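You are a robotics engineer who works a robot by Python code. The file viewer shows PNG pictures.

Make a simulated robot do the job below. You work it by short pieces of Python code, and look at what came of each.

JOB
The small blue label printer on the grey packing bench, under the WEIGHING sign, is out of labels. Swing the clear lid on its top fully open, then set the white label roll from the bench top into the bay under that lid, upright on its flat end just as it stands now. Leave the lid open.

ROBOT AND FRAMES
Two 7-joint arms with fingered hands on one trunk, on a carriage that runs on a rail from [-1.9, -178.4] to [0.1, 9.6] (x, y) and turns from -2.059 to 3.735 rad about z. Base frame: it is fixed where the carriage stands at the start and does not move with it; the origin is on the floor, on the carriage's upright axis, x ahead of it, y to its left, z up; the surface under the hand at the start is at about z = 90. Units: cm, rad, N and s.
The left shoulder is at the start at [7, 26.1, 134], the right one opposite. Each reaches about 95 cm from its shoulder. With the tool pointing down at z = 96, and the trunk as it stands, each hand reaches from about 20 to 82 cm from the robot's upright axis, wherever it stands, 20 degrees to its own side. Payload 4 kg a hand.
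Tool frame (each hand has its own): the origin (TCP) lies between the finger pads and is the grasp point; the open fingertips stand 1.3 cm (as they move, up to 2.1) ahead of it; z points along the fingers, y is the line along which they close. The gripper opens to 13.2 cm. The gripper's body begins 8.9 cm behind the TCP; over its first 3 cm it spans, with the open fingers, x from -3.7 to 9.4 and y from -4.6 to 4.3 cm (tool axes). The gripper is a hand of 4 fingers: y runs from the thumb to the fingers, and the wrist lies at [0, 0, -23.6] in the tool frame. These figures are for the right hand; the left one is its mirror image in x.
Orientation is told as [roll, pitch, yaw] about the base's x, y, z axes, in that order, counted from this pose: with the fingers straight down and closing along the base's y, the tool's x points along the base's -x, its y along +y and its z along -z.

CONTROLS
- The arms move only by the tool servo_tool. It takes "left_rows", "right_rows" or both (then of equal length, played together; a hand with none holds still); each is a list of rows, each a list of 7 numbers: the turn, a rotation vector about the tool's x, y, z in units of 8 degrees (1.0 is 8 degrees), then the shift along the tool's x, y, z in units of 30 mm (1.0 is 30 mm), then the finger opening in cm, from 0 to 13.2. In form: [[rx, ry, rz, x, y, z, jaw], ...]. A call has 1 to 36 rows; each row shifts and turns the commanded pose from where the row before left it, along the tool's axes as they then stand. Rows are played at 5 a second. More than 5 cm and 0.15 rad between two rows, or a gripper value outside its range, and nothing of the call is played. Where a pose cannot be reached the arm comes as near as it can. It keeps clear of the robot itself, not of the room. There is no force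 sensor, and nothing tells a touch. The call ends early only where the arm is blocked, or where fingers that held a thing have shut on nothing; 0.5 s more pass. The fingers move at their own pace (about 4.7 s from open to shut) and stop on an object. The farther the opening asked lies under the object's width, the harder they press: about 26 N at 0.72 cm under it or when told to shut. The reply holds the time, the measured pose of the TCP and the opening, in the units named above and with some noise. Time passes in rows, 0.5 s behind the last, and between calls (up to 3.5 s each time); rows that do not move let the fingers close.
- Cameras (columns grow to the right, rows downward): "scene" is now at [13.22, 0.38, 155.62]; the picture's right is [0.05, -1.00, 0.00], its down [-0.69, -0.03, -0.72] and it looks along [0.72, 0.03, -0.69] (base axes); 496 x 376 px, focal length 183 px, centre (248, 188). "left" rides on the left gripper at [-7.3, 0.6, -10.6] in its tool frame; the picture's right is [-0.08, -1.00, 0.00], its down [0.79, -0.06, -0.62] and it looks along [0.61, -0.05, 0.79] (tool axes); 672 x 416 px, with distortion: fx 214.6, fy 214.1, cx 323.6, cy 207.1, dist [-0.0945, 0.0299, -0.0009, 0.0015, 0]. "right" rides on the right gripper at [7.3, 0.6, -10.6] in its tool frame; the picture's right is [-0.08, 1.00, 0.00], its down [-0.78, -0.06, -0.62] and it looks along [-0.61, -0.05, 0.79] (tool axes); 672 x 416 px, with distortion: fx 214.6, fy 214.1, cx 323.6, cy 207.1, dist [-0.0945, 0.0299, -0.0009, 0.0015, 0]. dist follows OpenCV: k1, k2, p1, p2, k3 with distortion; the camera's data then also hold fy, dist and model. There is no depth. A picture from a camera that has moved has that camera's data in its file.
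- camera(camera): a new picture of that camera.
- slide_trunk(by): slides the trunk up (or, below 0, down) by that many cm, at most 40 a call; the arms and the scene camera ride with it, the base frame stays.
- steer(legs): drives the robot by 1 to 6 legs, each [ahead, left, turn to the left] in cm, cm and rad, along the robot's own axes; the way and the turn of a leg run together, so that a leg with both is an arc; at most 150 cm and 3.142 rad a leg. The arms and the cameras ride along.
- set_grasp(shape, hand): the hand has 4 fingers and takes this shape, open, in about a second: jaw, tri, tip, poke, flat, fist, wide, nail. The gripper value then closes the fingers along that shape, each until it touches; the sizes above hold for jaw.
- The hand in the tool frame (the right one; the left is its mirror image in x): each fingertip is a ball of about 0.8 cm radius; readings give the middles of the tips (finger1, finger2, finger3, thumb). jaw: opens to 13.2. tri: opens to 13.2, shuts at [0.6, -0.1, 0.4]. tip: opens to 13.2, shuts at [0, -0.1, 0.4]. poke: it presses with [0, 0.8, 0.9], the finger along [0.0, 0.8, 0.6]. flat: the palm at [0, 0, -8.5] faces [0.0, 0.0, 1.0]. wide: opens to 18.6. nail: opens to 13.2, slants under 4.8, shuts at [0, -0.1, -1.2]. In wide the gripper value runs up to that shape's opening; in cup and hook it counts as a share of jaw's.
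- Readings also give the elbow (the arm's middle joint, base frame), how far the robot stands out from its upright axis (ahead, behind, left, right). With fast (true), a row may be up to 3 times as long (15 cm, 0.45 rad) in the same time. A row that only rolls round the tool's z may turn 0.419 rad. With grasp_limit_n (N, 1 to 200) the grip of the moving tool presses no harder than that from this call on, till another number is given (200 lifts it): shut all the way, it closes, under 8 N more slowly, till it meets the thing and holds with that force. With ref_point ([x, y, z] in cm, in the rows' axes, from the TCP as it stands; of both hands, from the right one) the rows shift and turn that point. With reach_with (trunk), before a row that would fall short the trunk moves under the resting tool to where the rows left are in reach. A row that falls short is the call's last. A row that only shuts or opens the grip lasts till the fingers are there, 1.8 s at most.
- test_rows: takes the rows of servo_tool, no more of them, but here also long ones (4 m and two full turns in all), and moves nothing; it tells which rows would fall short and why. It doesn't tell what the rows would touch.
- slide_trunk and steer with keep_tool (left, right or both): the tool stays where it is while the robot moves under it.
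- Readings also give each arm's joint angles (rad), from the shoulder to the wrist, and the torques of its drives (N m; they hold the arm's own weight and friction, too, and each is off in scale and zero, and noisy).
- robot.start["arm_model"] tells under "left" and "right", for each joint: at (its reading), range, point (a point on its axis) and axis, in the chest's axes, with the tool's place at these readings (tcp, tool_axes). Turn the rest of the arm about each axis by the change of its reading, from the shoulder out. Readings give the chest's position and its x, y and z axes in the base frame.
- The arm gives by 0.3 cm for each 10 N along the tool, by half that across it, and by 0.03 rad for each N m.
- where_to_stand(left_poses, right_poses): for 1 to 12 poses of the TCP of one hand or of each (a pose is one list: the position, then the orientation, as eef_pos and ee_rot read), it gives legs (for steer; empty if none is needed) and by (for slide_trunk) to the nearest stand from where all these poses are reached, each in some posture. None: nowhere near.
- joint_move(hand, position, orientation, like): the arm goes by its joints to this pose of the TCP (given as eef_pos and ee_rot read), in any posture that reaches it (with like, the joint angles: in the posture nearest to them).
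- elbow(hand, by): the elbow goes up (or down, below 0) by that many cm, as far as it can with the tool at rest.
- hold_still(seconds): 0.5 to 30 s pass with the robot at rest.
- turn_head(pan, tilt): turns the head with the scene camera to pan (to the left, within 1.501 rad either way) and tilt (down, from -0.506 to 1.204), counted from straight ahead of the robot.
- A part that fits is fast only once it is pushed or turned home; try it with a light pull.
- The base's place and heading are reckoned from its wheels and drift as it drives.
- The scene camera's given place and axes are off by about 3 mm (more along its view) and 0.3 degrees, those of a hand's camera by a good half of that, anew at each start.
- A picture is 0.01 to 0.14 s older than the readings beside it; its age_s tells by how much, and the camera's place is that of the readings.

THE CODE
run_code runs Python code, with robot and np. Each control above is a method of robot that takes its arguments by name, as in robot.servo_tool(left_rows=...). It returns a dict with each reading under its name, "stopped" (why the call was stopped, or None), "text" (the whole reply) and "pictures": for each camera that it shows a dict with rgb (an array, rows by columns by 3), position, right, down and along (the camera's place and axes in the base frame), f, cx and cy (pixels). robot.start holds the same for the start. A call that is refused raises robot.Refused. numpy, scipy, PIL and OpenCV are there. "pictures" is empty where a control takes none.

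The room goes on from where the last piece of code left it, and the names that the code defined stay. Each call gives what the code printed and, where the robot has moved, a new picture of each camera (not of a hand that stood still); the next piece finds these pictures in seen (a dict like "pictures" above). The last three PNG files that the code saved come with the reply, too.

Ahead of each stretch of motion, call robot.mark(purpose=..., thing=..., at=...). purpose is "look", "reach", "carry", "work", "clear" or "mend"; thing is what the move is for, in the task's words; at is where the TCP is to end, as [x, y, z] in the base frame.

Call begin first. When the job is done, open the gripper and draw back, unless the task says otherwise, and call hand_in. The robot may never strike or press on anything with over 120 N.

Request:
begin()

```text
The code runs in /workdir/runs/start0.
time_s: 0.0
left_eef_pos: [41.6, 24.54, 133.68]
left_ee_rot: [-0.001, 0.001, 0.0]
left_width: 13.16
left_shape: jaw
left_fingertips: [[-2.29, 7.43, 0.47], [0.02, 7.38, 0.54], [2.38, 7.42, 0.45], [-0.01, -7.61, 0.44]]
left_joint angles: [-0.398, 2.393, 0.698, 1.915, -0.827, 1.443, -0.826]
left_joint torques: [12.13, 8.12, 7.05, -6.47, 0.76, 0.0, -0.14]
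left_elbow: [20.29, 50.02, 159.43]
right_eef_pos: [63.98, -20.22, 126.89]
right_ee_rot: [0.0, -0.001, -0.001]
right_width: 13.18
right_shape: jaw
right_fingertips: [[2.3, 7.38, 0.52], [0.02, 7.37, 0.57], [-2.37, 7.38, 0.46], [0.04, -7.55, 0.42]]
right_joint angles: [1.702, 0.499, -1.299, 1.122, -1.611, 1.922, 2.203]
right_joint torques: [15.72, -0.56, 8.38, 2.57, 1.24, 0.0, 0.1]
right_elbow: [40.69, -41.24, 139.01]
trunk travel left (down, up): [-81.7, 12.3]
robot x, y, heading: [0.01, -0.03, -0.001]
stands out: [73.0, 21.9, 58.4, 199.5]
chest position: [-0.02, -0.02, 133.96]
chest axes: [[1.0, 0.0, 0.0], [0.0, 1.0, 0.0], [0.0, 0.0, 1.0]]
head pan, tilt: [0.045, 0.764]
at 0 s; pictures: scene, right, left
```

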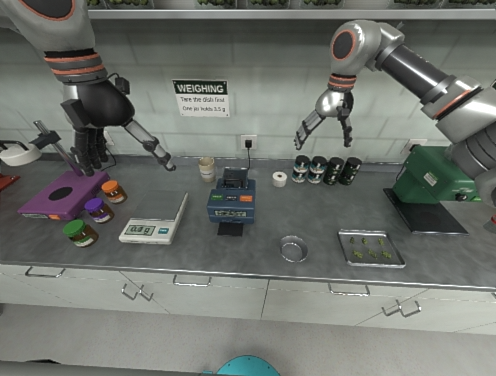

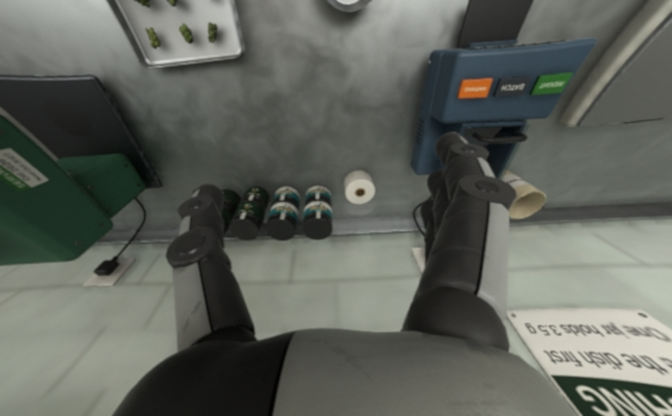

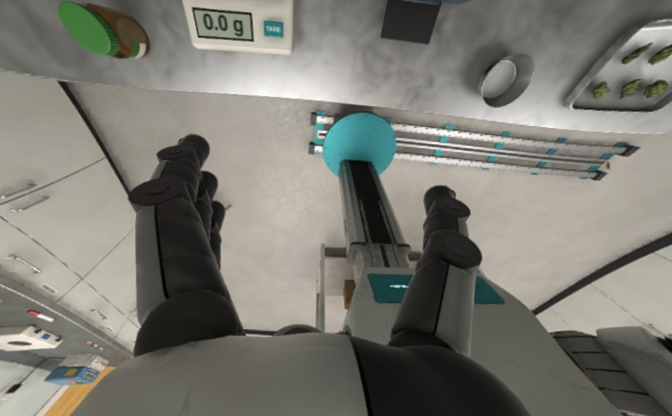

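```python
from PIL import Image
import cv2
S=robot.start
print(S.keys())
for k,p in S['pictures'].items():
    print(k,{a:b for a,b in p.items() if a!='rgb'})
def crop(p,box,s,name):
    im=Image.fromarray(np.asarray(p['rgb']).astype('uint8')).crop(box)
    im=im.resize((im.width*s,im.height*s),Image.BICUBIC); im.save(name)
crop(S['pictures']['scene'],(185,135,315,250),8,'a.png')
crop(S['pictures']['right'],(330,0,630,240),4,'b.png')
print(S['arm_model'])
```

```text
dict_keys(['stopped', 'text', 'time_s', 'left_eef_pos', 'left_ee_rot', 'left_width', 'left_shape', 'left_fingertips', 'left_joint angles', 'left_joint torques', 'left_elbow', 'right_eef_pos', 'right_ee_rot', 'right_width', 'right_shape', 'right_fingertips', 'right_joint angles', 'right_joint torques', 'right_elbow', 'trunk travel left (down, up)', 'robot x, y, heading', 'stands out', 'chest position', 'chest axes', 'head pan, tilt', 'pictures', 'arm_model'])
scene {'position': array([ 13.22,   0.38, 155.62]), 'right': array([ 0.0462, -0.9989,  0.    ]), 'down': array([-0.6909, -0.032 , -0.7223]), 'along': array([ 0.7215,  0.0334, -0.6916]), 'f': 183.1, 'cx': 248.0, 'cy': 188.0, 'age_s': 0.091}
right {'position': array([ 56.56, -19.86, 137.64]), 'right': array([ 0.0771,  0.997 , -0.0017]), 'down': array([ 0.7848, -0.0596,  0.6169]), 'along': array([ 0.6149, -0.0489, -0.787 ]), 'f': 214.6, 'cx': 323.6, 'cy': 207.1, 'fy': 214.1, 'dist': array([-0.0945,  0.0299, -0.0009,  0.0015,  0.    ]), 'model': 'radial', 'age_s': 0.121}
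left {'position': array([ 49.17,  25.01, 144.36]), 'right': array([ 0.0764, -0.9971, -0.    ]), 'down': array([-0.7855, -0.0602,  0.616 ]), 'along': array([-0.6142, -0.0471, -0.7878]), 'f': 214.6, 'cx': 323.6, 'cy': 207.1, 'fy': 214.1, 'dist': array([-0.0945,  0.0299, -0.0009,  0.0015,  0.    ]), 'model': 'radial', 'age_s': 0.099}
{'left': {'at': [-0.39706, 2.3925, 0.69796, 1.91515, -0.82676, 1.44304, -0.82502], 'range': [[-1.15192, 2.96706], [-0.40143, 2.56563], [-2.56563, 2.56563], [0.03491, 2.51327], [-2.86234, 2.86234], [-2.00713, 2.00713], [-3.00197, 3.00197]], 'point': [[7.0, 18.79, 0.0], [7.0, 26.1, 0.0], [10.17, 33.71, 7.55], [20.3, 50.0, 25.5], [29.77, 44.39, 26.26], [41.75, 24.52, 23.4], [41.75, 24.52, 17.9]], 'axis': [[0.0, -1.0, 0.0], [0.9222, 0.0, -0.3868], [-0.2833, -0.6809, -0.6754], [0.3908, 0.5611, -0.7297], [-0.7288, 0.6729, 0.1271], [0.6784, 0.7347, 0.0001], [-0.0002, 0.0001, 1.0]], 'slides': [False, False, False, False, False, False, False], 'tcp': [41.75, 24.51, -0.23], 'tool_axes': [[-1.0, -0.0003, -0.0002], [-0.0003, 1.0, -0.0001], [0.0002, -0.0001, -1.0]]}, 'right': {'at': [1.7017, 0.49969, -1.29835, 1.12242, -1.61146, 1.92213, 2.20191], 'range': [[-1.15192, 2.96706], [-0.40143, 2.56563], [-2.56563, 2.56563], [0.03491, 2.51327], [-2.86234, 2.86234], [-2.00713, 2.00713], [-3.00197, 3.00197]], 'point': [[7.0, -18.8, 0.0], [7.0, -26.11, 0.0], [16.73, -31.46, 1.28], [40.75, -41.31, 5.29], [50.64, -37.95, 8.81], [63.85, -20.27, 16.55], [63.85, -20.27, 11.05]], 'axis': [[0.0, -1.0, 0.0], [0.1305, 0.0, -0.9914], [0.8703, -0.4791, 0.1146], [-0.2535, -0.2362, 0.938], [0.7579, 0.5541, 0.3444], [-0.5903, 0.8072, 0.0003], [0.0, 0.0004, -1.0]], 'slides': [False, False, False, False, False, False, False], 'tcp': [63.85, -20.26, -7.08], 'tool_axes': [[-1.0, -0.0004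, 0.0], [-0.0004, 1.0, 0.0004], [0.0, 0.0004, -1.0]]}}
at 0 s; pictures: a.png, b.png
```

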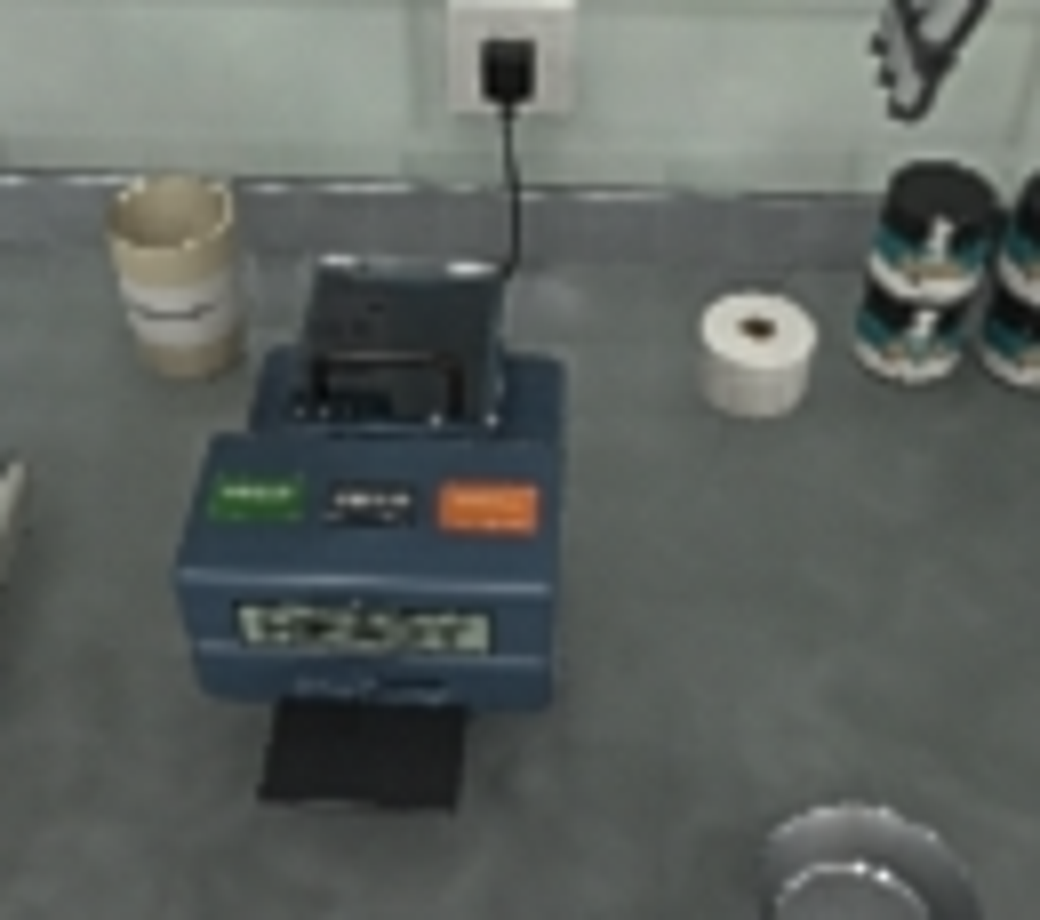

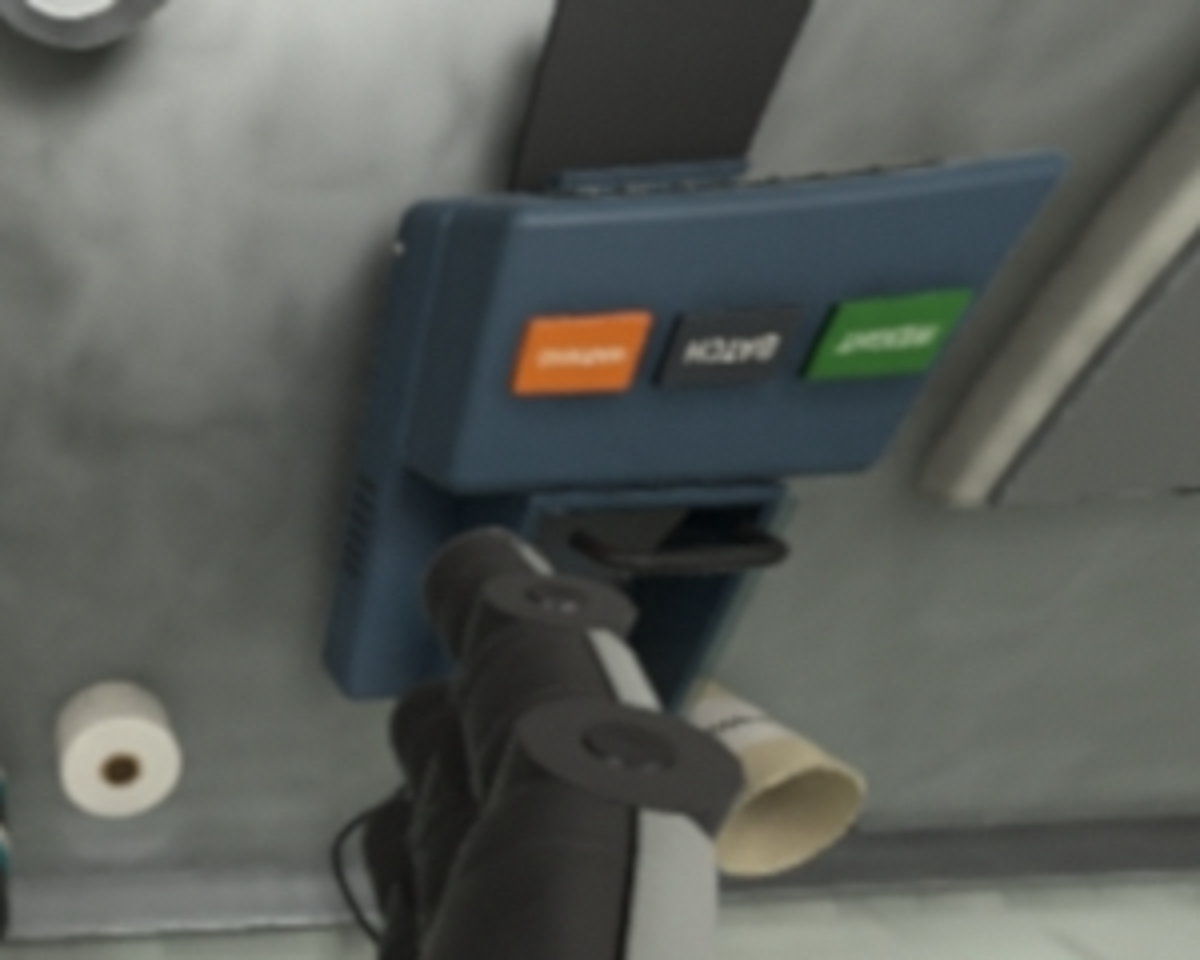

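```python
from scipy.spatial.transform import Rotation as Rot
np.set_printoptions(precision=2,suppress=True)
def ray(p,u,v):
    fy=p.get('fy',p['f'])
    K=np.array([[p['f'],0,p['cx']],[0,fy,p['cy']],[0,0,1.]])
    d=np.array(p.get('dist',np.zeros(5)),float)
    n=cv2.undistortPointsIter(np.array([[[u,v]]],float),K,d,None,None,(3,100,1e-9))[0,0]
    r=n[0]*np.array(p['right'])+n[1]*np.array(p['down'])+np.array(p['along'])
    return np.array(p['position'],float),r/np.linalg.norm(r)
def proj(p,X):
    X=np.atleast_2d(np.array(X,float))-p['position']
    c=np.stack([X@p['right'],X@p['down'],X@p['along']],1)
    K=np.array([[p['f'],0,p['cx']],[0,p.get('fy',p['f']),p['cy']],[0,0,1.]])
    d=np.array(p.get('dist',np.zeros(5)),float)
    return cv2.projectPoints(c,np.zeros(3),np.zeros(3),K,d)[0][:,0]
def onz(p,u,v,z):
    o,r=ray(p,u,v); return o+r*(z-o[2])/r[2]
def tri(*obs):
    A=np.zeros((3,3));b=np.zeros(3);rs=[]
    for p,u,v in obs:
        o,r=ray(p,u,v);M=np.eye(3)-np.outer(r,r);A+=M;b+=M@o;rs.append((o,M))
    X=np.linalg.solve(A,b)
    return X,[round(float(np.linalg.norm(M@(X-o))),2) for o,M in rs]
def avg(cam,n=8):
    ps=[robot.camera(camera=cam)['pictures'][cam] for i in range(n)]
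    p=dict(ps[-1]);p['rgb']=np.mean([np.asarray(q['rgb'],float) for q in ps],0)
    for k in ['position','right','down','along']: p[k]=np.mean([q[k] for q in ps],0)
    return p
def crop(p,box,s,name,gamma=1.0):
    a=np.asarray(p['rgb'],float)
    a=255*(a/255)**gamma
    im=Image.fromarray(a.clip(0,255).astype('uint8')).crop(box)
    im=im.resize((im.width*s,im.height*s),Image.BICUBIC); im.save(name); return im
sc0=avg('scene');r0=avg('right')
crop(sc0,(205,155,295,215),12,'a.png',0.6)
crop(r0,(400,90,560,210),7,'b.png',0.6)
A=lambda x,y:(sc0,185+x/8-.5,135+y/8-.5)
B=lambda x,y:(r0,330+x/4-.5,y/4-.5)
print('roll top',tri(A(757,327),B(120,769)))
print('orange',tri(A(488,506),B(582,353)))
print('green',tri(A(257,494),B(890,335)))
print('handle L',tri(A(320,362),B(778,548)))
print('front R',tri(A(550,585),B(520,213)))
print('front L',tri(A(180,572),B(1062,158)))
print('cup top',tri(A(172,212),B(790,818)))
```

```text
roll top (array([ 87.03, -12.91,  94.08]), [0.66, 0.66])
orange (array([ 63.35,   3.42, 101.65]), [0.44, 0.44])
green (array([ 63.46,  15.15, 101.78]), [0.45, 0.45])
handle L (array([ 70.74,  12.75, 104.29]), [0.49, 0.49])
front R (array([ 58.71,   0.05, 101.12]), [0.57, 0.57])
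front L (array([ 58.87,  18.21, 100.87]), [0.51, 0.51])
cup top (array([ 88.64,  25.09, 100.76]), [0.49, 0.49])
at 0 s; pictures: a.png, b.png
```

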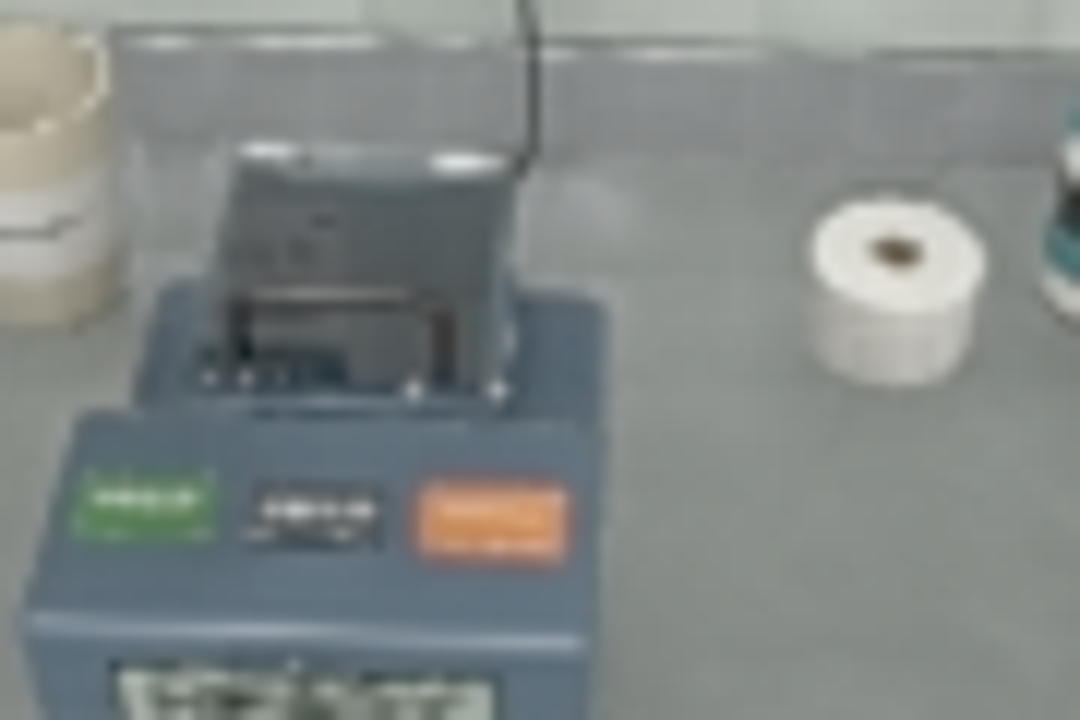

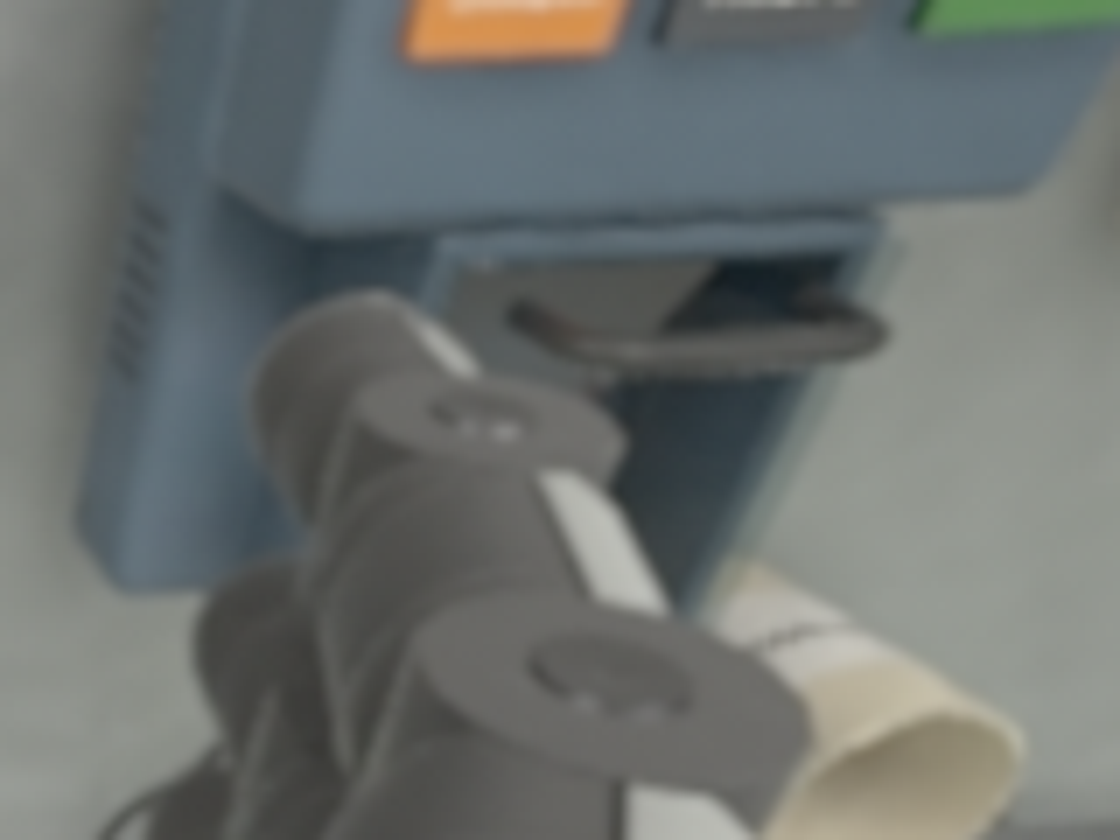

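```python
A=lambda x,y:(sc0,185+x/8,135+y/8)
A2=lambda x,y:(sc0,205+x/12,155+y/12)
for off in (0,-.5):
    B=lambda x,y:(r0,330+x/4+off,y/4+off)
    B2=lambda x,y:(r0,400+x/7+off,90+y/7+off)
    print('off',off)
    print('roll top',tri(A(757,327),B(120,769)))
    print('orange',tri(A(488,506),B(582,353)))
    print('green',tri(A(257,494),B(890,335)))
    print('handle L top',tri(A2(243,303),B2(868,338)))
    print('handle R top',tri(A2(440,310),B2(590,352)))
    print('handle R foot',tri(A2(443,385),B2(520,315)))
    print('handle L foot',tri(A2(243,370),B2(810,298)))
    print('base back R',tri(A2(603,297),B2(120,588)))
    print('head back R',tri(A2(600,432),B2(300,232)))
    print('head back L',tri(A2(80,412),B2(1035,190)))
print('roll bottom front',onz(*A2(890,385),90))
for x,y in [(810,252),(985,260),(897,198),(897,312)]: print('roll rim',onz(*A2(x,y),94.1))
for x,y in [(240,150),(515,163),(200,385),(503,398)]: print('lid',onz(*A2(x,y),101.3))
print('wall foot',onz(*A2(700,160),90), onz(*B(120,875),90), onz(*B(1000,825),90))
crop(sc0,(0,0,496,200),3,'a.png',0.8)
crop(sc0,(50,60,200,190),7,'b.png',0.6)
crop(sc0,(280,70,380,160),10,'c.png',0.6)
print(robot.where_to_stand(right_poses=[[87,-13,93,0,0,0],[76,9,98,0,0,0]])['text'])
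```

```text
off 0
roll top (array([ 87.06, -12.99,  93.96]), [0.39, 0.39])
orange (array([ 63.31,   3.35, 101.62]), [0.24, 0.24])
green (array([ 63.42,  15.05, 101.76]), [0.26, 0.26])
handle L top (array([ 70.84,  12.59, 104.26]), [0.2, 0.2])
handle R top (array([ 70.71,   5.63, 104.4 ]), [0.14, 0.14])
handle R foot (array([ 70.88,   5.77, 100.93]), [0.12, 0.12])
handle L foot (array([ 70.67,  12.93, 101.48]), [0.05, 0.05])
base back R (array([82.09, -0.24, 95.14]), [0.31, 0.31])
head back R (array([ 68.78,  -0.12, 100.59]), [0.13, 0.13])
head back L (array([ 68.81,  18.49, 100.58]), [0.23, 0.23])
off -0.5
roll top (array([ 86.97, -13.04,  93.96]), [0.48, 0.48])
orange (array([ 63.27,   3.31, 101.6 ]), [0.3, 0.3])
green (array([ 63.38,  15.01, 101.74]), [0.31, 0.31])
handle L top (array([ 70.81,  12.56, 104.22]), [0.26, 0.26])
handle R top (array([ 70.68,   5.6 , 104.37]), [0.2, 0.2])
handle R foot (array([ 70.84,   5.73, 100.89]), [0.06, 0.06])
handle L foot (array([ 70.63,  12.9 , 101.44]), [0.01, 0.01])
base back R (array([82.04, -0.29, 95.1 ]), [0.39, 0.39])
head back R (array([ 68.74,  -0.16, 100.57]), [0.19, 0.19])
head back L (array([ 68.77,  18.46, 100.55]), [0.28, 0.28])
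roll bottom front [ 83.12 -12.64  90.  ]
roll rim [87.03 -8.99 94.1 ]
roll rim [ 86.84 -16.53  94.1 ]
roll rim [ 90.97 -13.07  94.1 ]
roll rim [ 83.26 -12.46  94.1 ]
lid [ 83.76  14.83 101.3 ]
lid [ 83.42   3.67 101.3 ]
lid [ 69.93  14.37 101.3 ]
lid [ 69.76   3.46 101.3 ]
wall foot [98.67 -4.62 90.  ] [ 98.76 -12.6   90.  ] [99.22 53.98 90.  ]
legs: [[0.0, 0.0, 1.047]]
by: -10.0
at 0 s; pictures: scene, a.png, b.png, c.png
```

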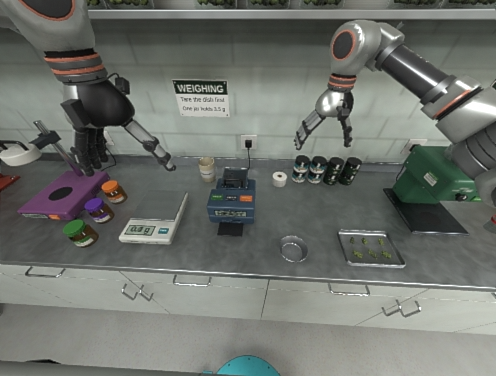

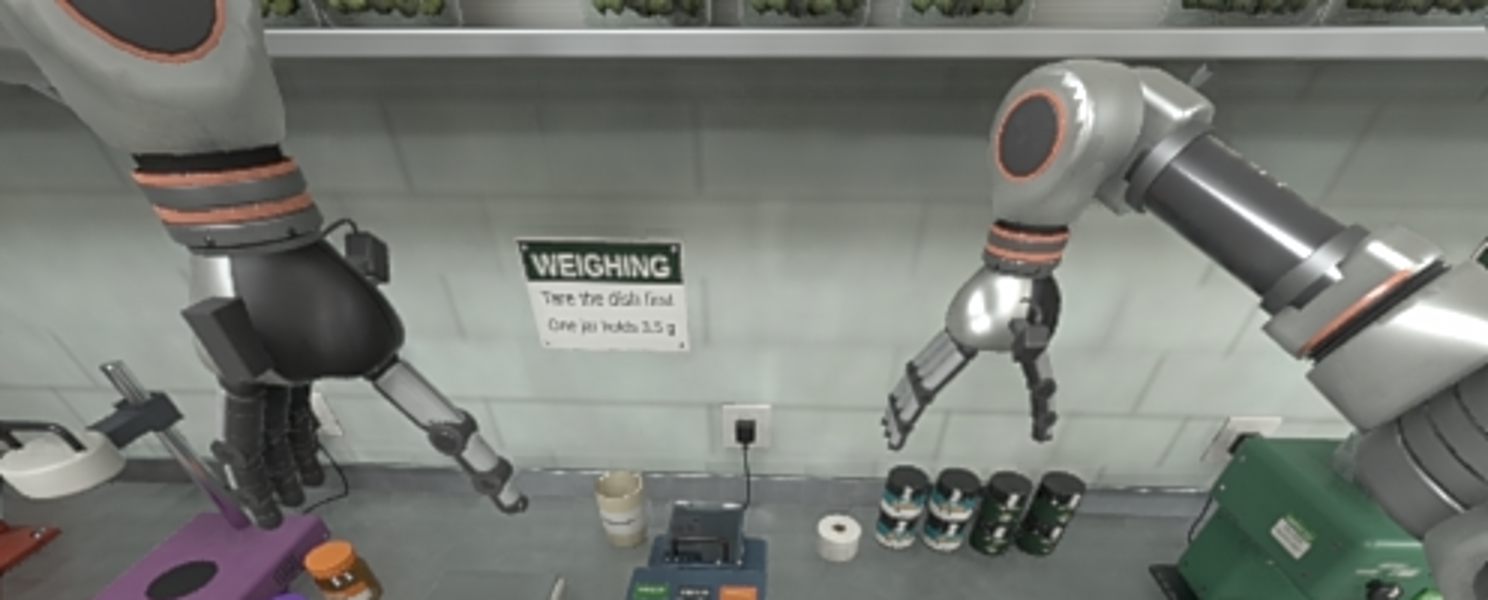

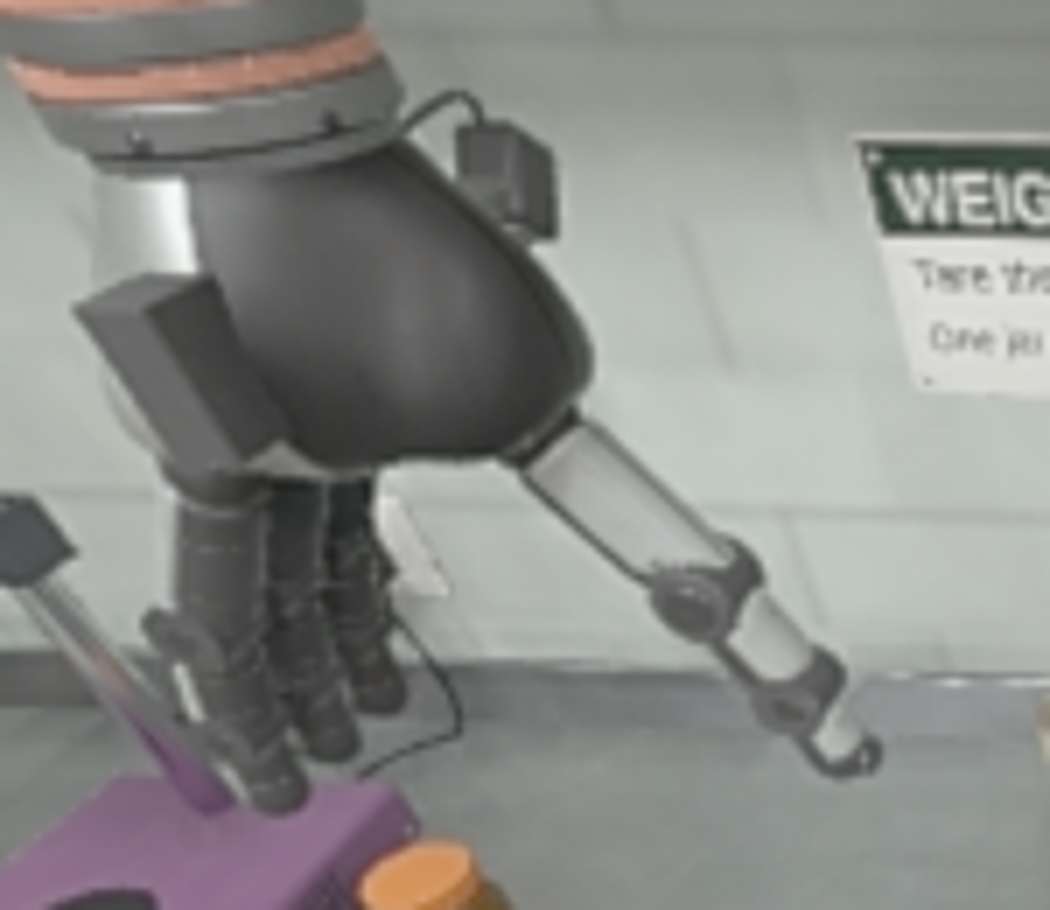

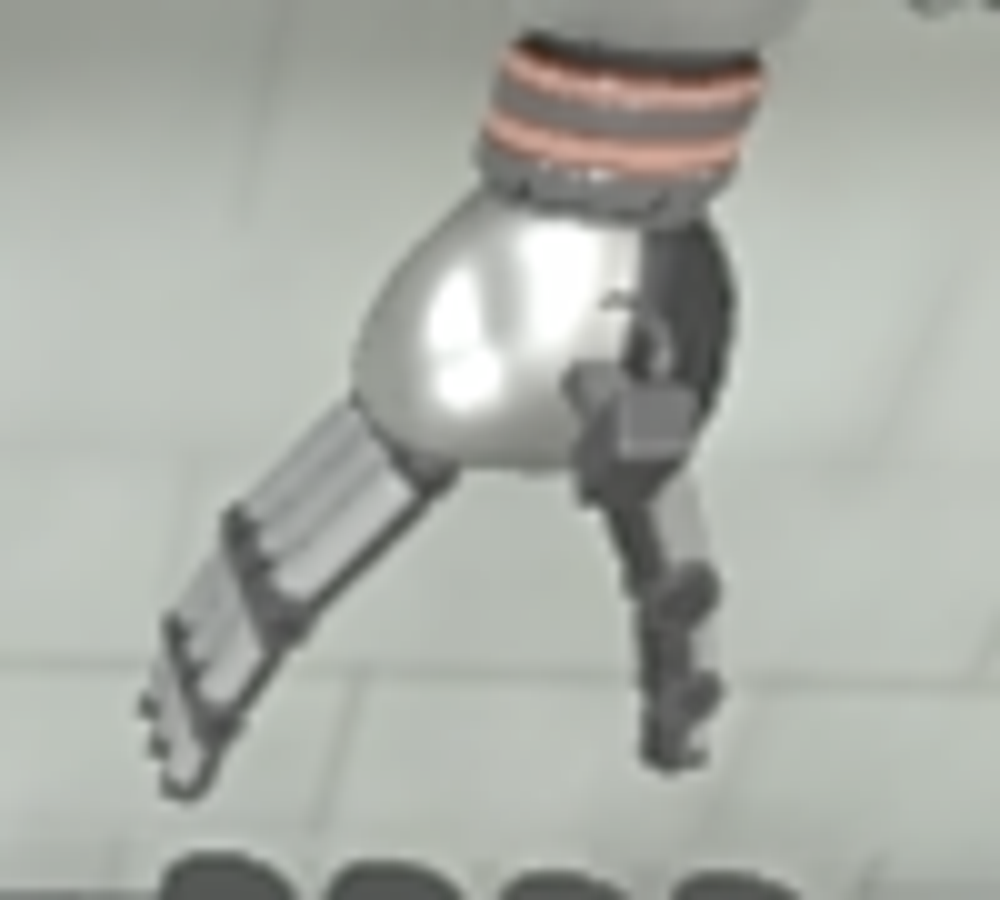

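```python
from scipy.optimize import least_squares
AM=S['arm_model']['right']
R0=np.diag([-1.,1,-1])
def Rrpy(rpy): return Rot.from_euler('xyz',rpy).as_matrix()@R0
def fk(q):
    R=np.eye(3);t=np.zeros(3);pts=[]
    for i in range(7):
        p=np.array(AM['point'][i]);a=np.array(AM['axis'][i]);a=a/np.linalg.norm(a)
        pts.append(R@p+t)
        Ri=Rot.from_rotvec(a*(q[i]-AM['at'][i])).as_matrix()
        t=R@(p-Ri@p)+t;R=R@Ri
    return R@np.array(AM['tcp'])+t,R@np.array(AM['tool_axes']).T,pts
lo,hi=np.array(AM['range']).T
def ik(P,R,h,zc,q0):
    H=Rot.from_euler('z',h).as_matrix();c=np.array([0,0,zc])
    Pc=H.T@(np.array(P)-c);Rc=H.T@R
    def f(q):
        p,r,_=fk(q);return np.r_[p-Pc,30*Rot.from_matrix(r@Rc.T).as_rotvec(),0.3*(q-q0)]
    s=least_squares(f,np.clip(q0,lo+.031,hi-.031),bounds=(lo+.03,hi-.03))
    return s.x,np.linalg.norm(s.fun[:6]),H@fk(s.x)[2][3]+c
Y=np.pi/2
for hh,zc in [(1.05,134),(1.05,126),(1.2,130)]:
    print('heading',hh,zc)
    q=np.array(AM['at'])
    for h in np.linspace(0,hh,12):
        q,e,el=ik([64,-20.2,126.9-(134-zc)],Rrpy([0,0,0]),h,zc,q)
    print(' after turn',q,round(e,2),el)
    P0=np.array([64,-20.2,126.9-(134-zc)]);y0=0
    for P in [[70.8,9,112],[70.8,9,104],[80,9,114],[91,9,112],[89,9,120],[87,-13,105],[87,-13,92.5],[87,-13,108],[76.5,9,108],[76.5,9,98]]:
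        for s in np.linspace(0,1,6)[1:]:
            q,e,el=ik(P0+(np.array(P)-P0)*s,Rrpy([0,0,y0+(Y-y0)*s]),hh,zc,q)
        P0=np.array(P);y0=Y
        print(' ',P,q,round(e,2),el)
print(robot.where_to_stand(right_poses=[[70.8,9,104,0,0,Y],[91.5,9,112,0,0,Y],[89,9,120,0,0,Y],[87,-13,92.5,0,0,Y],[76.5,9,98,0,0,Y]])['text'])
l0=S['pictures']['left']
for uv in [(65,85),(130,205),(510,310),(672,230),(260,330)]: print(onz(l0,*uv,0))
crop(l0,(0,0,672,416),2,'a.png')
```

```text
heading 1.05 134
 after turn [ 1.21  2.38 -1.08  1.82 -1.26  1.73  2.14] 0.0 [ 38.58 -40.67 144.2 ]
  [70.8, 9, 112] [ 1.14  1.56 -1.09  1.65 -1.57  1.62  1.14] 0.0 [ 60.16 -22.42 133.99]
  [70.8, 9, 104] [ 1.03  1.55 -1.19  1.64 -1.59  1.41  1.14] 0.0 [ 60.31 -22.05 133.01]
  [80, 9, 114] [ 1.23  1.44 -1.06  1.28 -1.66  1.72  0.88] 0.0 [ 61.72 -18.32 132.86]
  [91, 9, 112] [ 1.38  1.19 -1.08  0.65 -1.87  1.7   0.48] 0.0 [ 63.41  -9.23 132.26]
  [89, 9, 120] [ 1.53  1.21 -1.07  0.76 -1.93  1.87  0.53] 0.0 [ 63.36 -10.27 134.87]
  [87, -13, 105] [ 1.14  1.71 -1.44  1.02 -1.36  1.35  0.34] 0.0 [ 57.63 -27.03 135.27]
  [87, -13, 92.5] [ 0.98  1.57 -1.7   0.9  -1.07  1.03  0.24] 0.0 [ 59.62 -23.42 131.93]
  [87, -13, 108] [ 1.13  1.73 -1.34  1.03 -1.41  1.43  0.35] 0.0 [ 57.36 -27.4  135.83]
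  [76.5, 9, 108] [ 1.2   1.5  -1.24  1.43 -1.59  1.53  0.98] 0.0 [ 61.01 -20.35 132.9 ]
  [76.5, 9, 98] [ 1.06  1.45 -1.34  1.37 -1.58  1.29  0.97] 0.0 [ 61.36 -19.07 130.89]
heading 1.05 126
 after turn [ 1.21  2.38 -1.08  1.82 -1.26  1.73  2.14] 0.0 [ 38.58 -40.67 136.2 ]
  [70.8, 9, 112] [ 1.16  1.52 -0.87  1.62 -1.58  1.86  1.14] 0.0 [ 60.7  -21.17 126.11]
  [70.8, 9, 104] [ 1.04  1.56 -0.99  1.65 -1.57  1.62  1.14] 0.0 [ 60.16 -22.41 125.94]
  [80, 9, 114] [ 1.3   1.37 -0.87  1.23 -1.78  1.97  0.85] 0.0 [ 62.31 -16.33 125.41]
  [91, 9, 112] [ 1.52  1.14 -0.92  0.61 -2.1   1.88  0.43] 0.0 [ 63.5   -7.67 127.  ]
  [89, 9, 120] [ 1.83  1.14 -1.25  0.62 -1.98  1.98  0.47] 0.0 [ 63.07  -8.07 131.7 ]
  [87, -13, 105] [ 1.56  1.72 -1.47  1.03 -1.61  1.64  0.36] 0.0 [ 57.27 -27.62 126.33]
  [87, -13, 92.5] [ 1.44  1.68 -1.81  0.99 -1.34  1.27  0.33] 0.0 [ 58.04 -26.4  125.37]
  [87, -13, 108] [ 1.58  1.71 -1.39  1.02 -1.67  1.73  0.35] 0.0 [ 57.46 -27.32 126.56]
  [76.5, 9, 108] [ 1.57  1.49 -1.41  1.42 -1.59  1.73  0.98] 0.0 [ 61.16 -20.   126.49]
  [76.5, 9, 98] [ 1.42  1.5  -1.53  1.43 -1.57  1.46  0.98] 0.0 [ 61.08 -20.19 125.23]
heading 1.2 130
 after turn [ 1.44  2.54 -1.13  1.78 -1.38  1.91  2.07] 0.0 [ 38.46 -38.12 135.11]
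  [70.8, 9, 112] [ 1.41  1.82 -1.3   1.71 -1.52  1.68  1.11] 0.0 [ 59.08 -21.84 131.81]
  [70.8, 9, 104] [ 1.35  1.82 -1.47  1.73 -1.53  1.45  1.11] 0.0 [ 59.1  -21.82 131.66]
  [80, 9, 114] [ 1.44  1.69 -1.24  1.34 -1.6   1.77  0.85] 0.0 [ 61.23 -17.63 131.18]
  [91, 9, 112] [ 1.49  1.45 -1.22  0.76 -1.78  1.75  0.49] 0.0 [ 63.72  -9.25 130.46]
  [89, 9, 120] [ 1.67  1.44 -1.14  0.82 -1.94  1.96  0.51] 0.0 [ 63.68  -9.2  132.09]
  [87, -13, 105] [ 1.6   1.94 -1.62  1.04 -1.57  1.55  0.3 ] 0.0 [ 56.4  -25.87 129.48]
  [87, -13, 92.5] [ 1.75  1.89 -2.13  0.95 -1.39  1.23  0.25] 0.0 [ 57.53 -24.09 126.72]
  [87, -13, 108] [ 1.58  1.94 -1.52  1.04 -1.61  1.62  0.3 ] 0.0 [ 56.42 -25.85 130.03]
  [76.5, 9, 108] [ 1.59  1.75 -1.54  1.51 -1.58  1.62  0.96] 0.0 [ 60.2  -19.89 130.04]
  [76.5, 9, 98] [ 1.49  1.73 -1.74  1.48 -1.54  1.32  0.95] 0.0 [ 60.62 -19.04 129.67]
legs: [[0.07, 6.45, 0.0], [0.0, 0.0, 1.047]]
by: 0.0
[ 20.27 184.39   0.  ]
[-74.6  191.81   0.  ]
[-242.25 -283.54    0.  ]
[ -66.44 -319.13    0.  ]
[-331.63  102.4     0.  ]
at 0 s; pictures: scene, a.png
```

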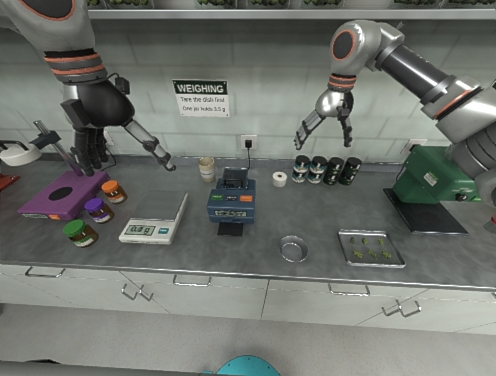

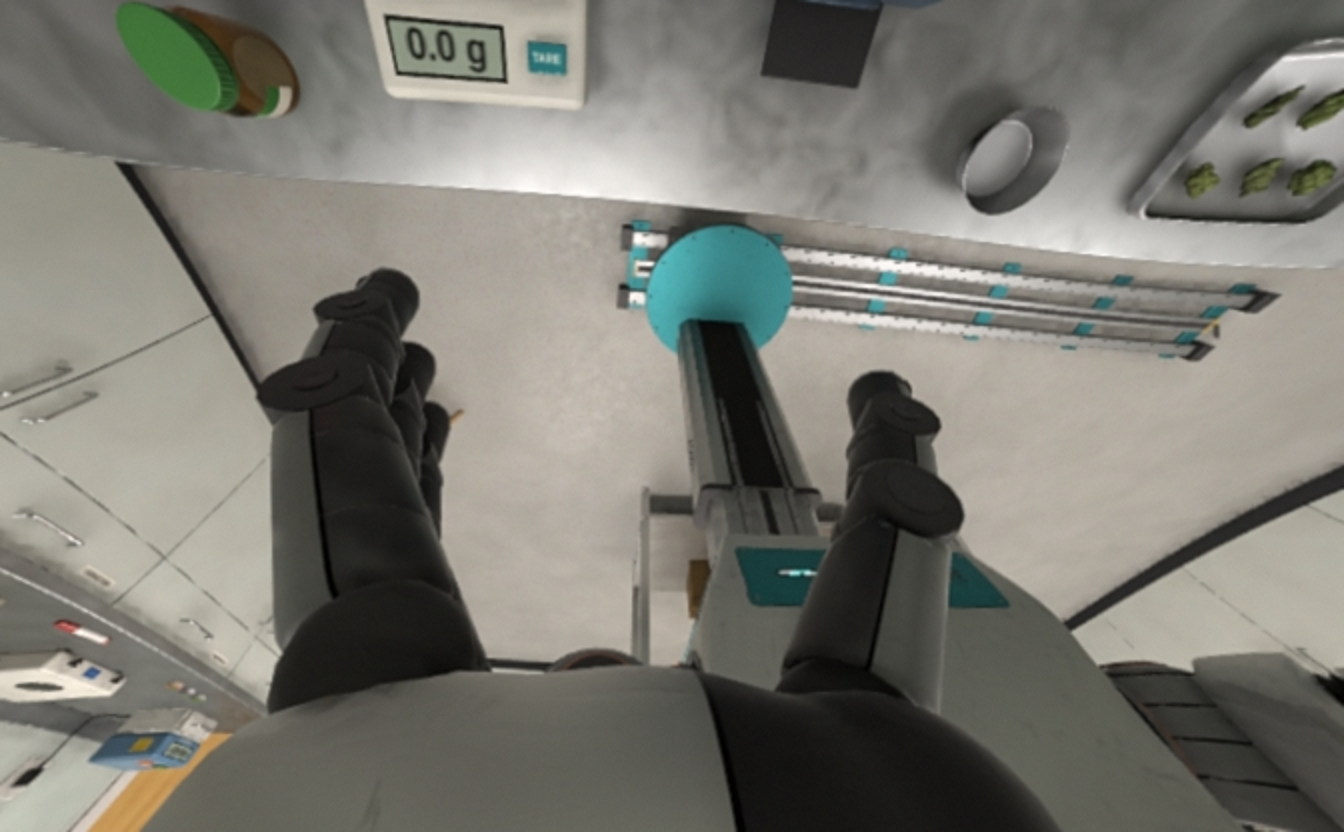

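```python
cmd={'P':np.array(S['right_eef_pos'],float),'R':Rrpy(S['right_ee_rot']),'w':13.2}
def mkrows(poses):
    P,R=cmd['P'].copy(),cmd['R'].copy();rows=[]
    for Pn,Rn,w in poses:
        rv=Rot.from_matrix(R.T@Rn).as_rotvec();sh=R.T@(np.array(Pn)-P)
        rows.append([*map(float,rv/np.radians(8)),*map(float,sh/3),float(w)]);P,R=np.array(Pn,float),Rn
    return rows
def show(r):
    print('stopped',r['stopped'],'t',r['time_s'])
    for k in ['right_eef_pos','right_ee_rot','right_width','right_fingertips','right_joint angles','right_joint torques','right_elbow','robot x, y, heading','chest position']: print(' ',k,r.get(k))
def play(poses,**kw):
    r=robot.servo_tool(right_rows=mkrows(poses),**kw)
    cmd['P'],cmd['R'],cmd['w']=np.array(poses[-1][0],float),poses[-1][1],poses[-1][2]
    show(r);print('  cmd',cmd['P']);return r
def sync(r):
    cmd['P']=np.array(r['right_eef_pos'],float);cmd['R']=Rrpy(r['right_ee_rot'])
def ease(n):
    s=np.linspace(0,1,n+1)[1:];return 0.35*s+0.65*(3*s**2-2*s**3)
def line(P,R,w,n):
    rv=Rot.from_matrix(cmd['R'].T@R).as_rotvec()
    return [(cmd['P']+(np.array(P)-cmd['P'])*s,cmd['R']@Rot.from_rotvec(rv*s).as_matrix(),w) for s in ease(n)]
RY=Rrpy([0,0,Y])
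ps=line([70.5,4,117],RY,4.0,15)
t=robot.test_rows(right_rows=mkrows(ps));print(t['text'])
```

```text
every row is in reach
right fingertips at the last pose, as now bent (base frame): [[62.9, 1.7, 116.5], [62.9, 4.0, 116.5], [62.9, 6.3, 116.5], [77.8, 4.0, 116.6]]
at 0 s; pictures: scene
```

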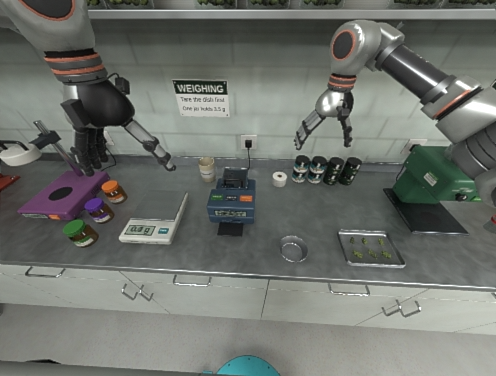

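```python
robot.mark(purpose='reach',thing='clear lid of the label printer',at=[70.8,9.1,104])
r=robot.set_grasp(shape='tip',hand='right');show(r)
r=play(ps)
r1=avg('right');sc1=avg('scene')
crop(r1,(0,0,672,416),2,'a.png',0.7)
crop(sc1,(190,60,310,240),6,'b.png',0.7)
```

```text
stopped None t 0.9
  right_eef_pos [63.98, -20.22, 126.89]
  right_ee_rot [0.0, -0.001, -0.001]
  right_width 13.19
  right_fingertips [[2.34, 10.0, -1.05], [0.02, 7.37, 0.57], [-2.29, 9.99, -0.94], [0.02, -7.59, 0.4]]
  right_joint angles [1.702, 0.499, -1.299, 1.122, -1.611, 1.922, 2.203]
  right_joint torques [15.74, -0.57, 8.73, 1.98, 1.14, 0.14, 0.13]
  right_elbow [40.69, -41.24, 139.01]
  robot x, y, heading [0.01, -0.03, -0.001]
  chest position [-0.02, -0.02, 133.96]
stopped None t 4.5
  right_eef_pos [70.16, 4.1, 117.15]
  right_ee_rot [-0.001, -0.002, 1.57]
  right_width 4.0
  right_fingertips [[2.34, 10.0, -1.05], [0.04, 2.74, 0.55], [-2.29, 9.99, -0.94], [0.0, -2.93, 0.24]]
  right_joint angles [1.669, -0.284, -1.503, 0.141, -1.595, 1.669, 0.431]
  right_joint torques [17.82, 1.47, 2.36, 2.68, 1.16, 0.0, 0.13]
  right_elbow [41.61, -12.67, 137.63]
  robot x, y, heading [0.01, -0.03, -0.001]
  chest position [-0.02, -0.07, 133.97]
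  cmd [ 70.5   4.  117. ]
at 4 s; pictures: scene, right, a.png, b.png
```

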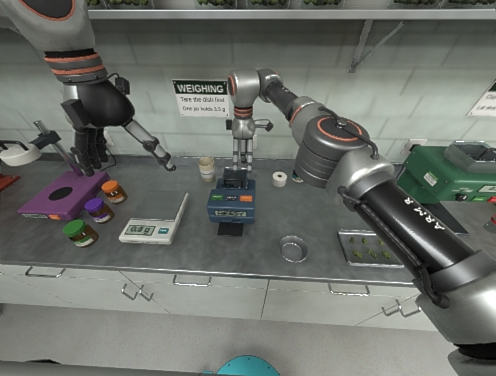

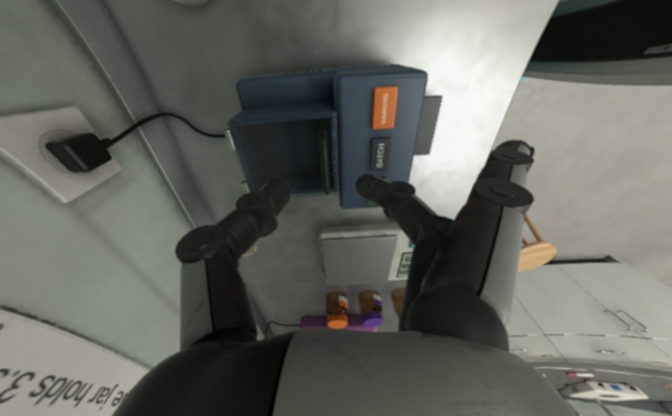

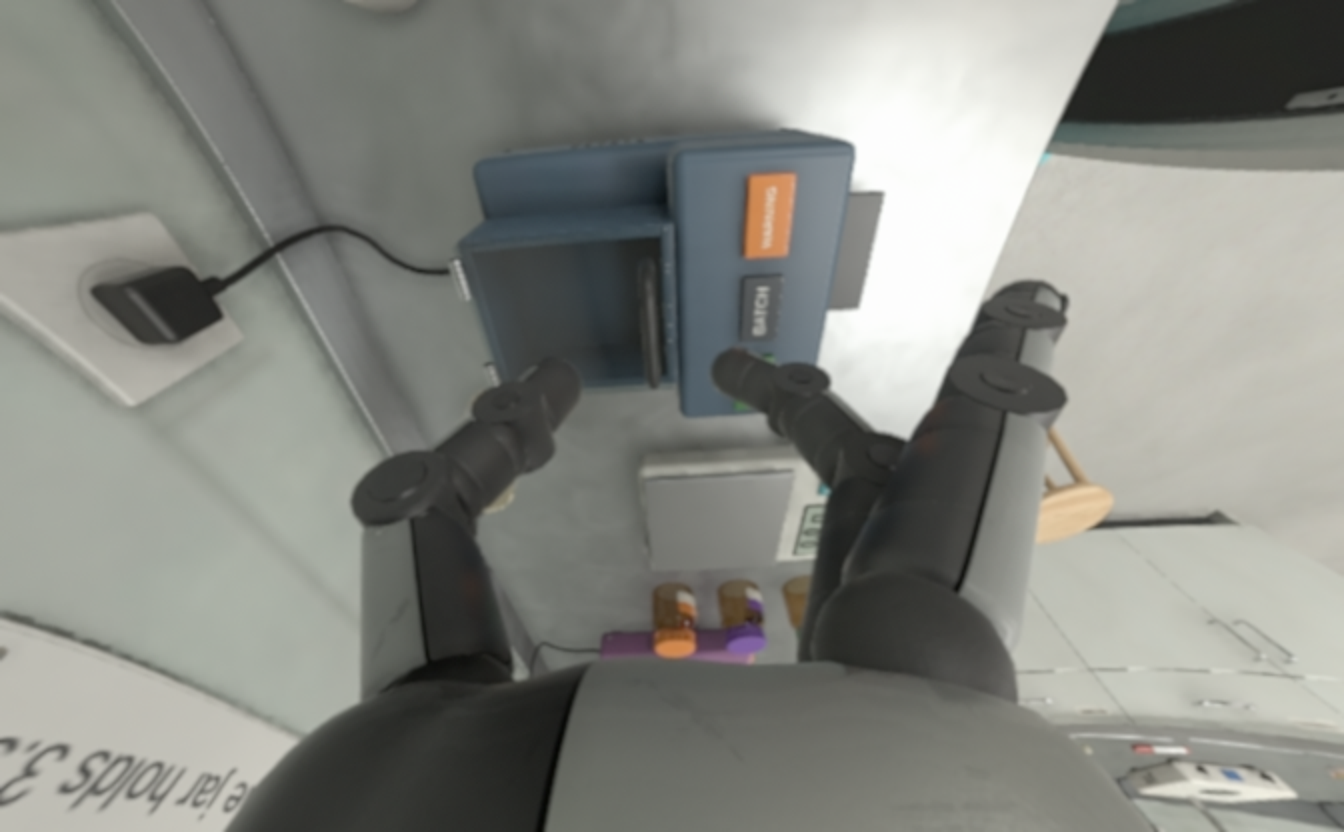

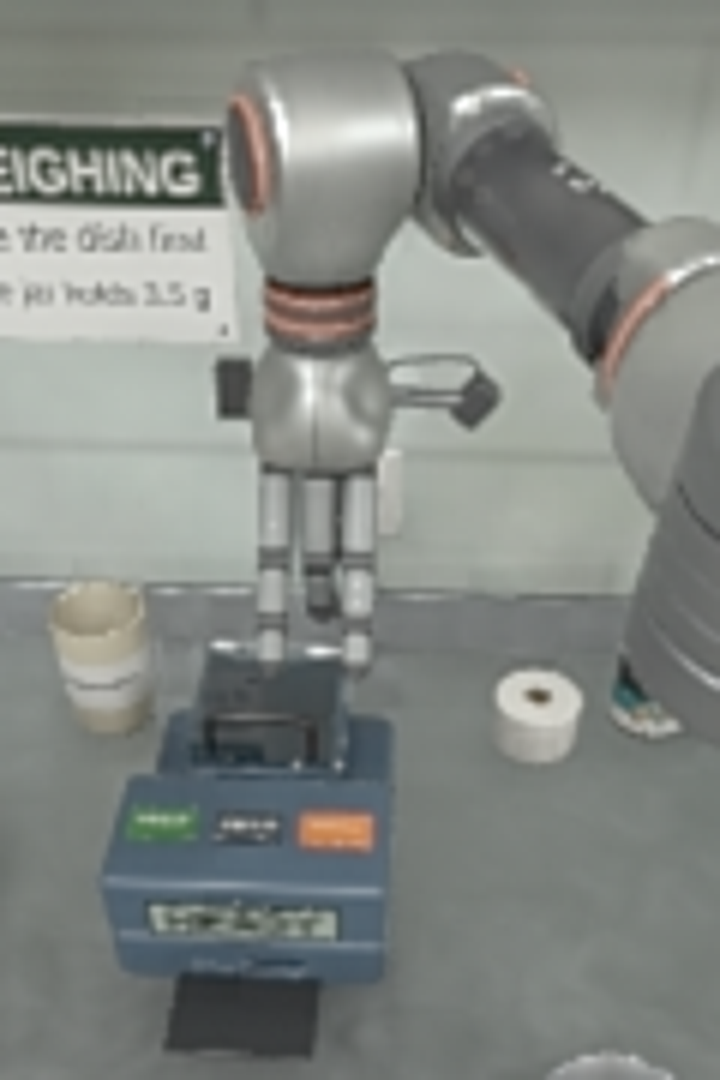

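```python
crop(r1,(210,85,370,215),8,'a.png',0.55)
C=lambda x,y:(r1,x/2,y/2)
B=lambda x,y:(r0,330+x/4,y/4)
B2=lambda x,y:(r0,400+x/7,90+y/7)
print('orange',tri(A(488,506),B(582,353),C(770,215)), tri(B(582,353),C(770,215)))
print('hinge R',tri(A2(467,162),C(459,280)))
print('handle R top',tri(A2(440,310),B2(590,352),C(648,298)))
print('handle L top',tri(A2(243,303),B2(868,338),C(655,382)))
print('handle R foot',tri(A2(443,385),B2(520,315),C(646,264)))
```

```text
orange (array([ 63.18,   3.23, 101.78]), [0.32, 0.2, 0.13]) (array([ 63.12,   3.1 , 101.69]), [0.05, 0.05])
hinge R (array([ 82.19,   5.39, 102.14]), [0.14, 0.14])
handle R top (array([ 70.52,   5.85, 104.66]), [0.16, 0.45, 0.58])
handle L top (array([ 70.58,  12.43, 104.47]), [0.28, 0.22, 0.17])
handle R foot (array([ 70.61,   5.66, 101.19]), [0.11, 0.24, 0.15])
at 4 s; pictures: a.png
```

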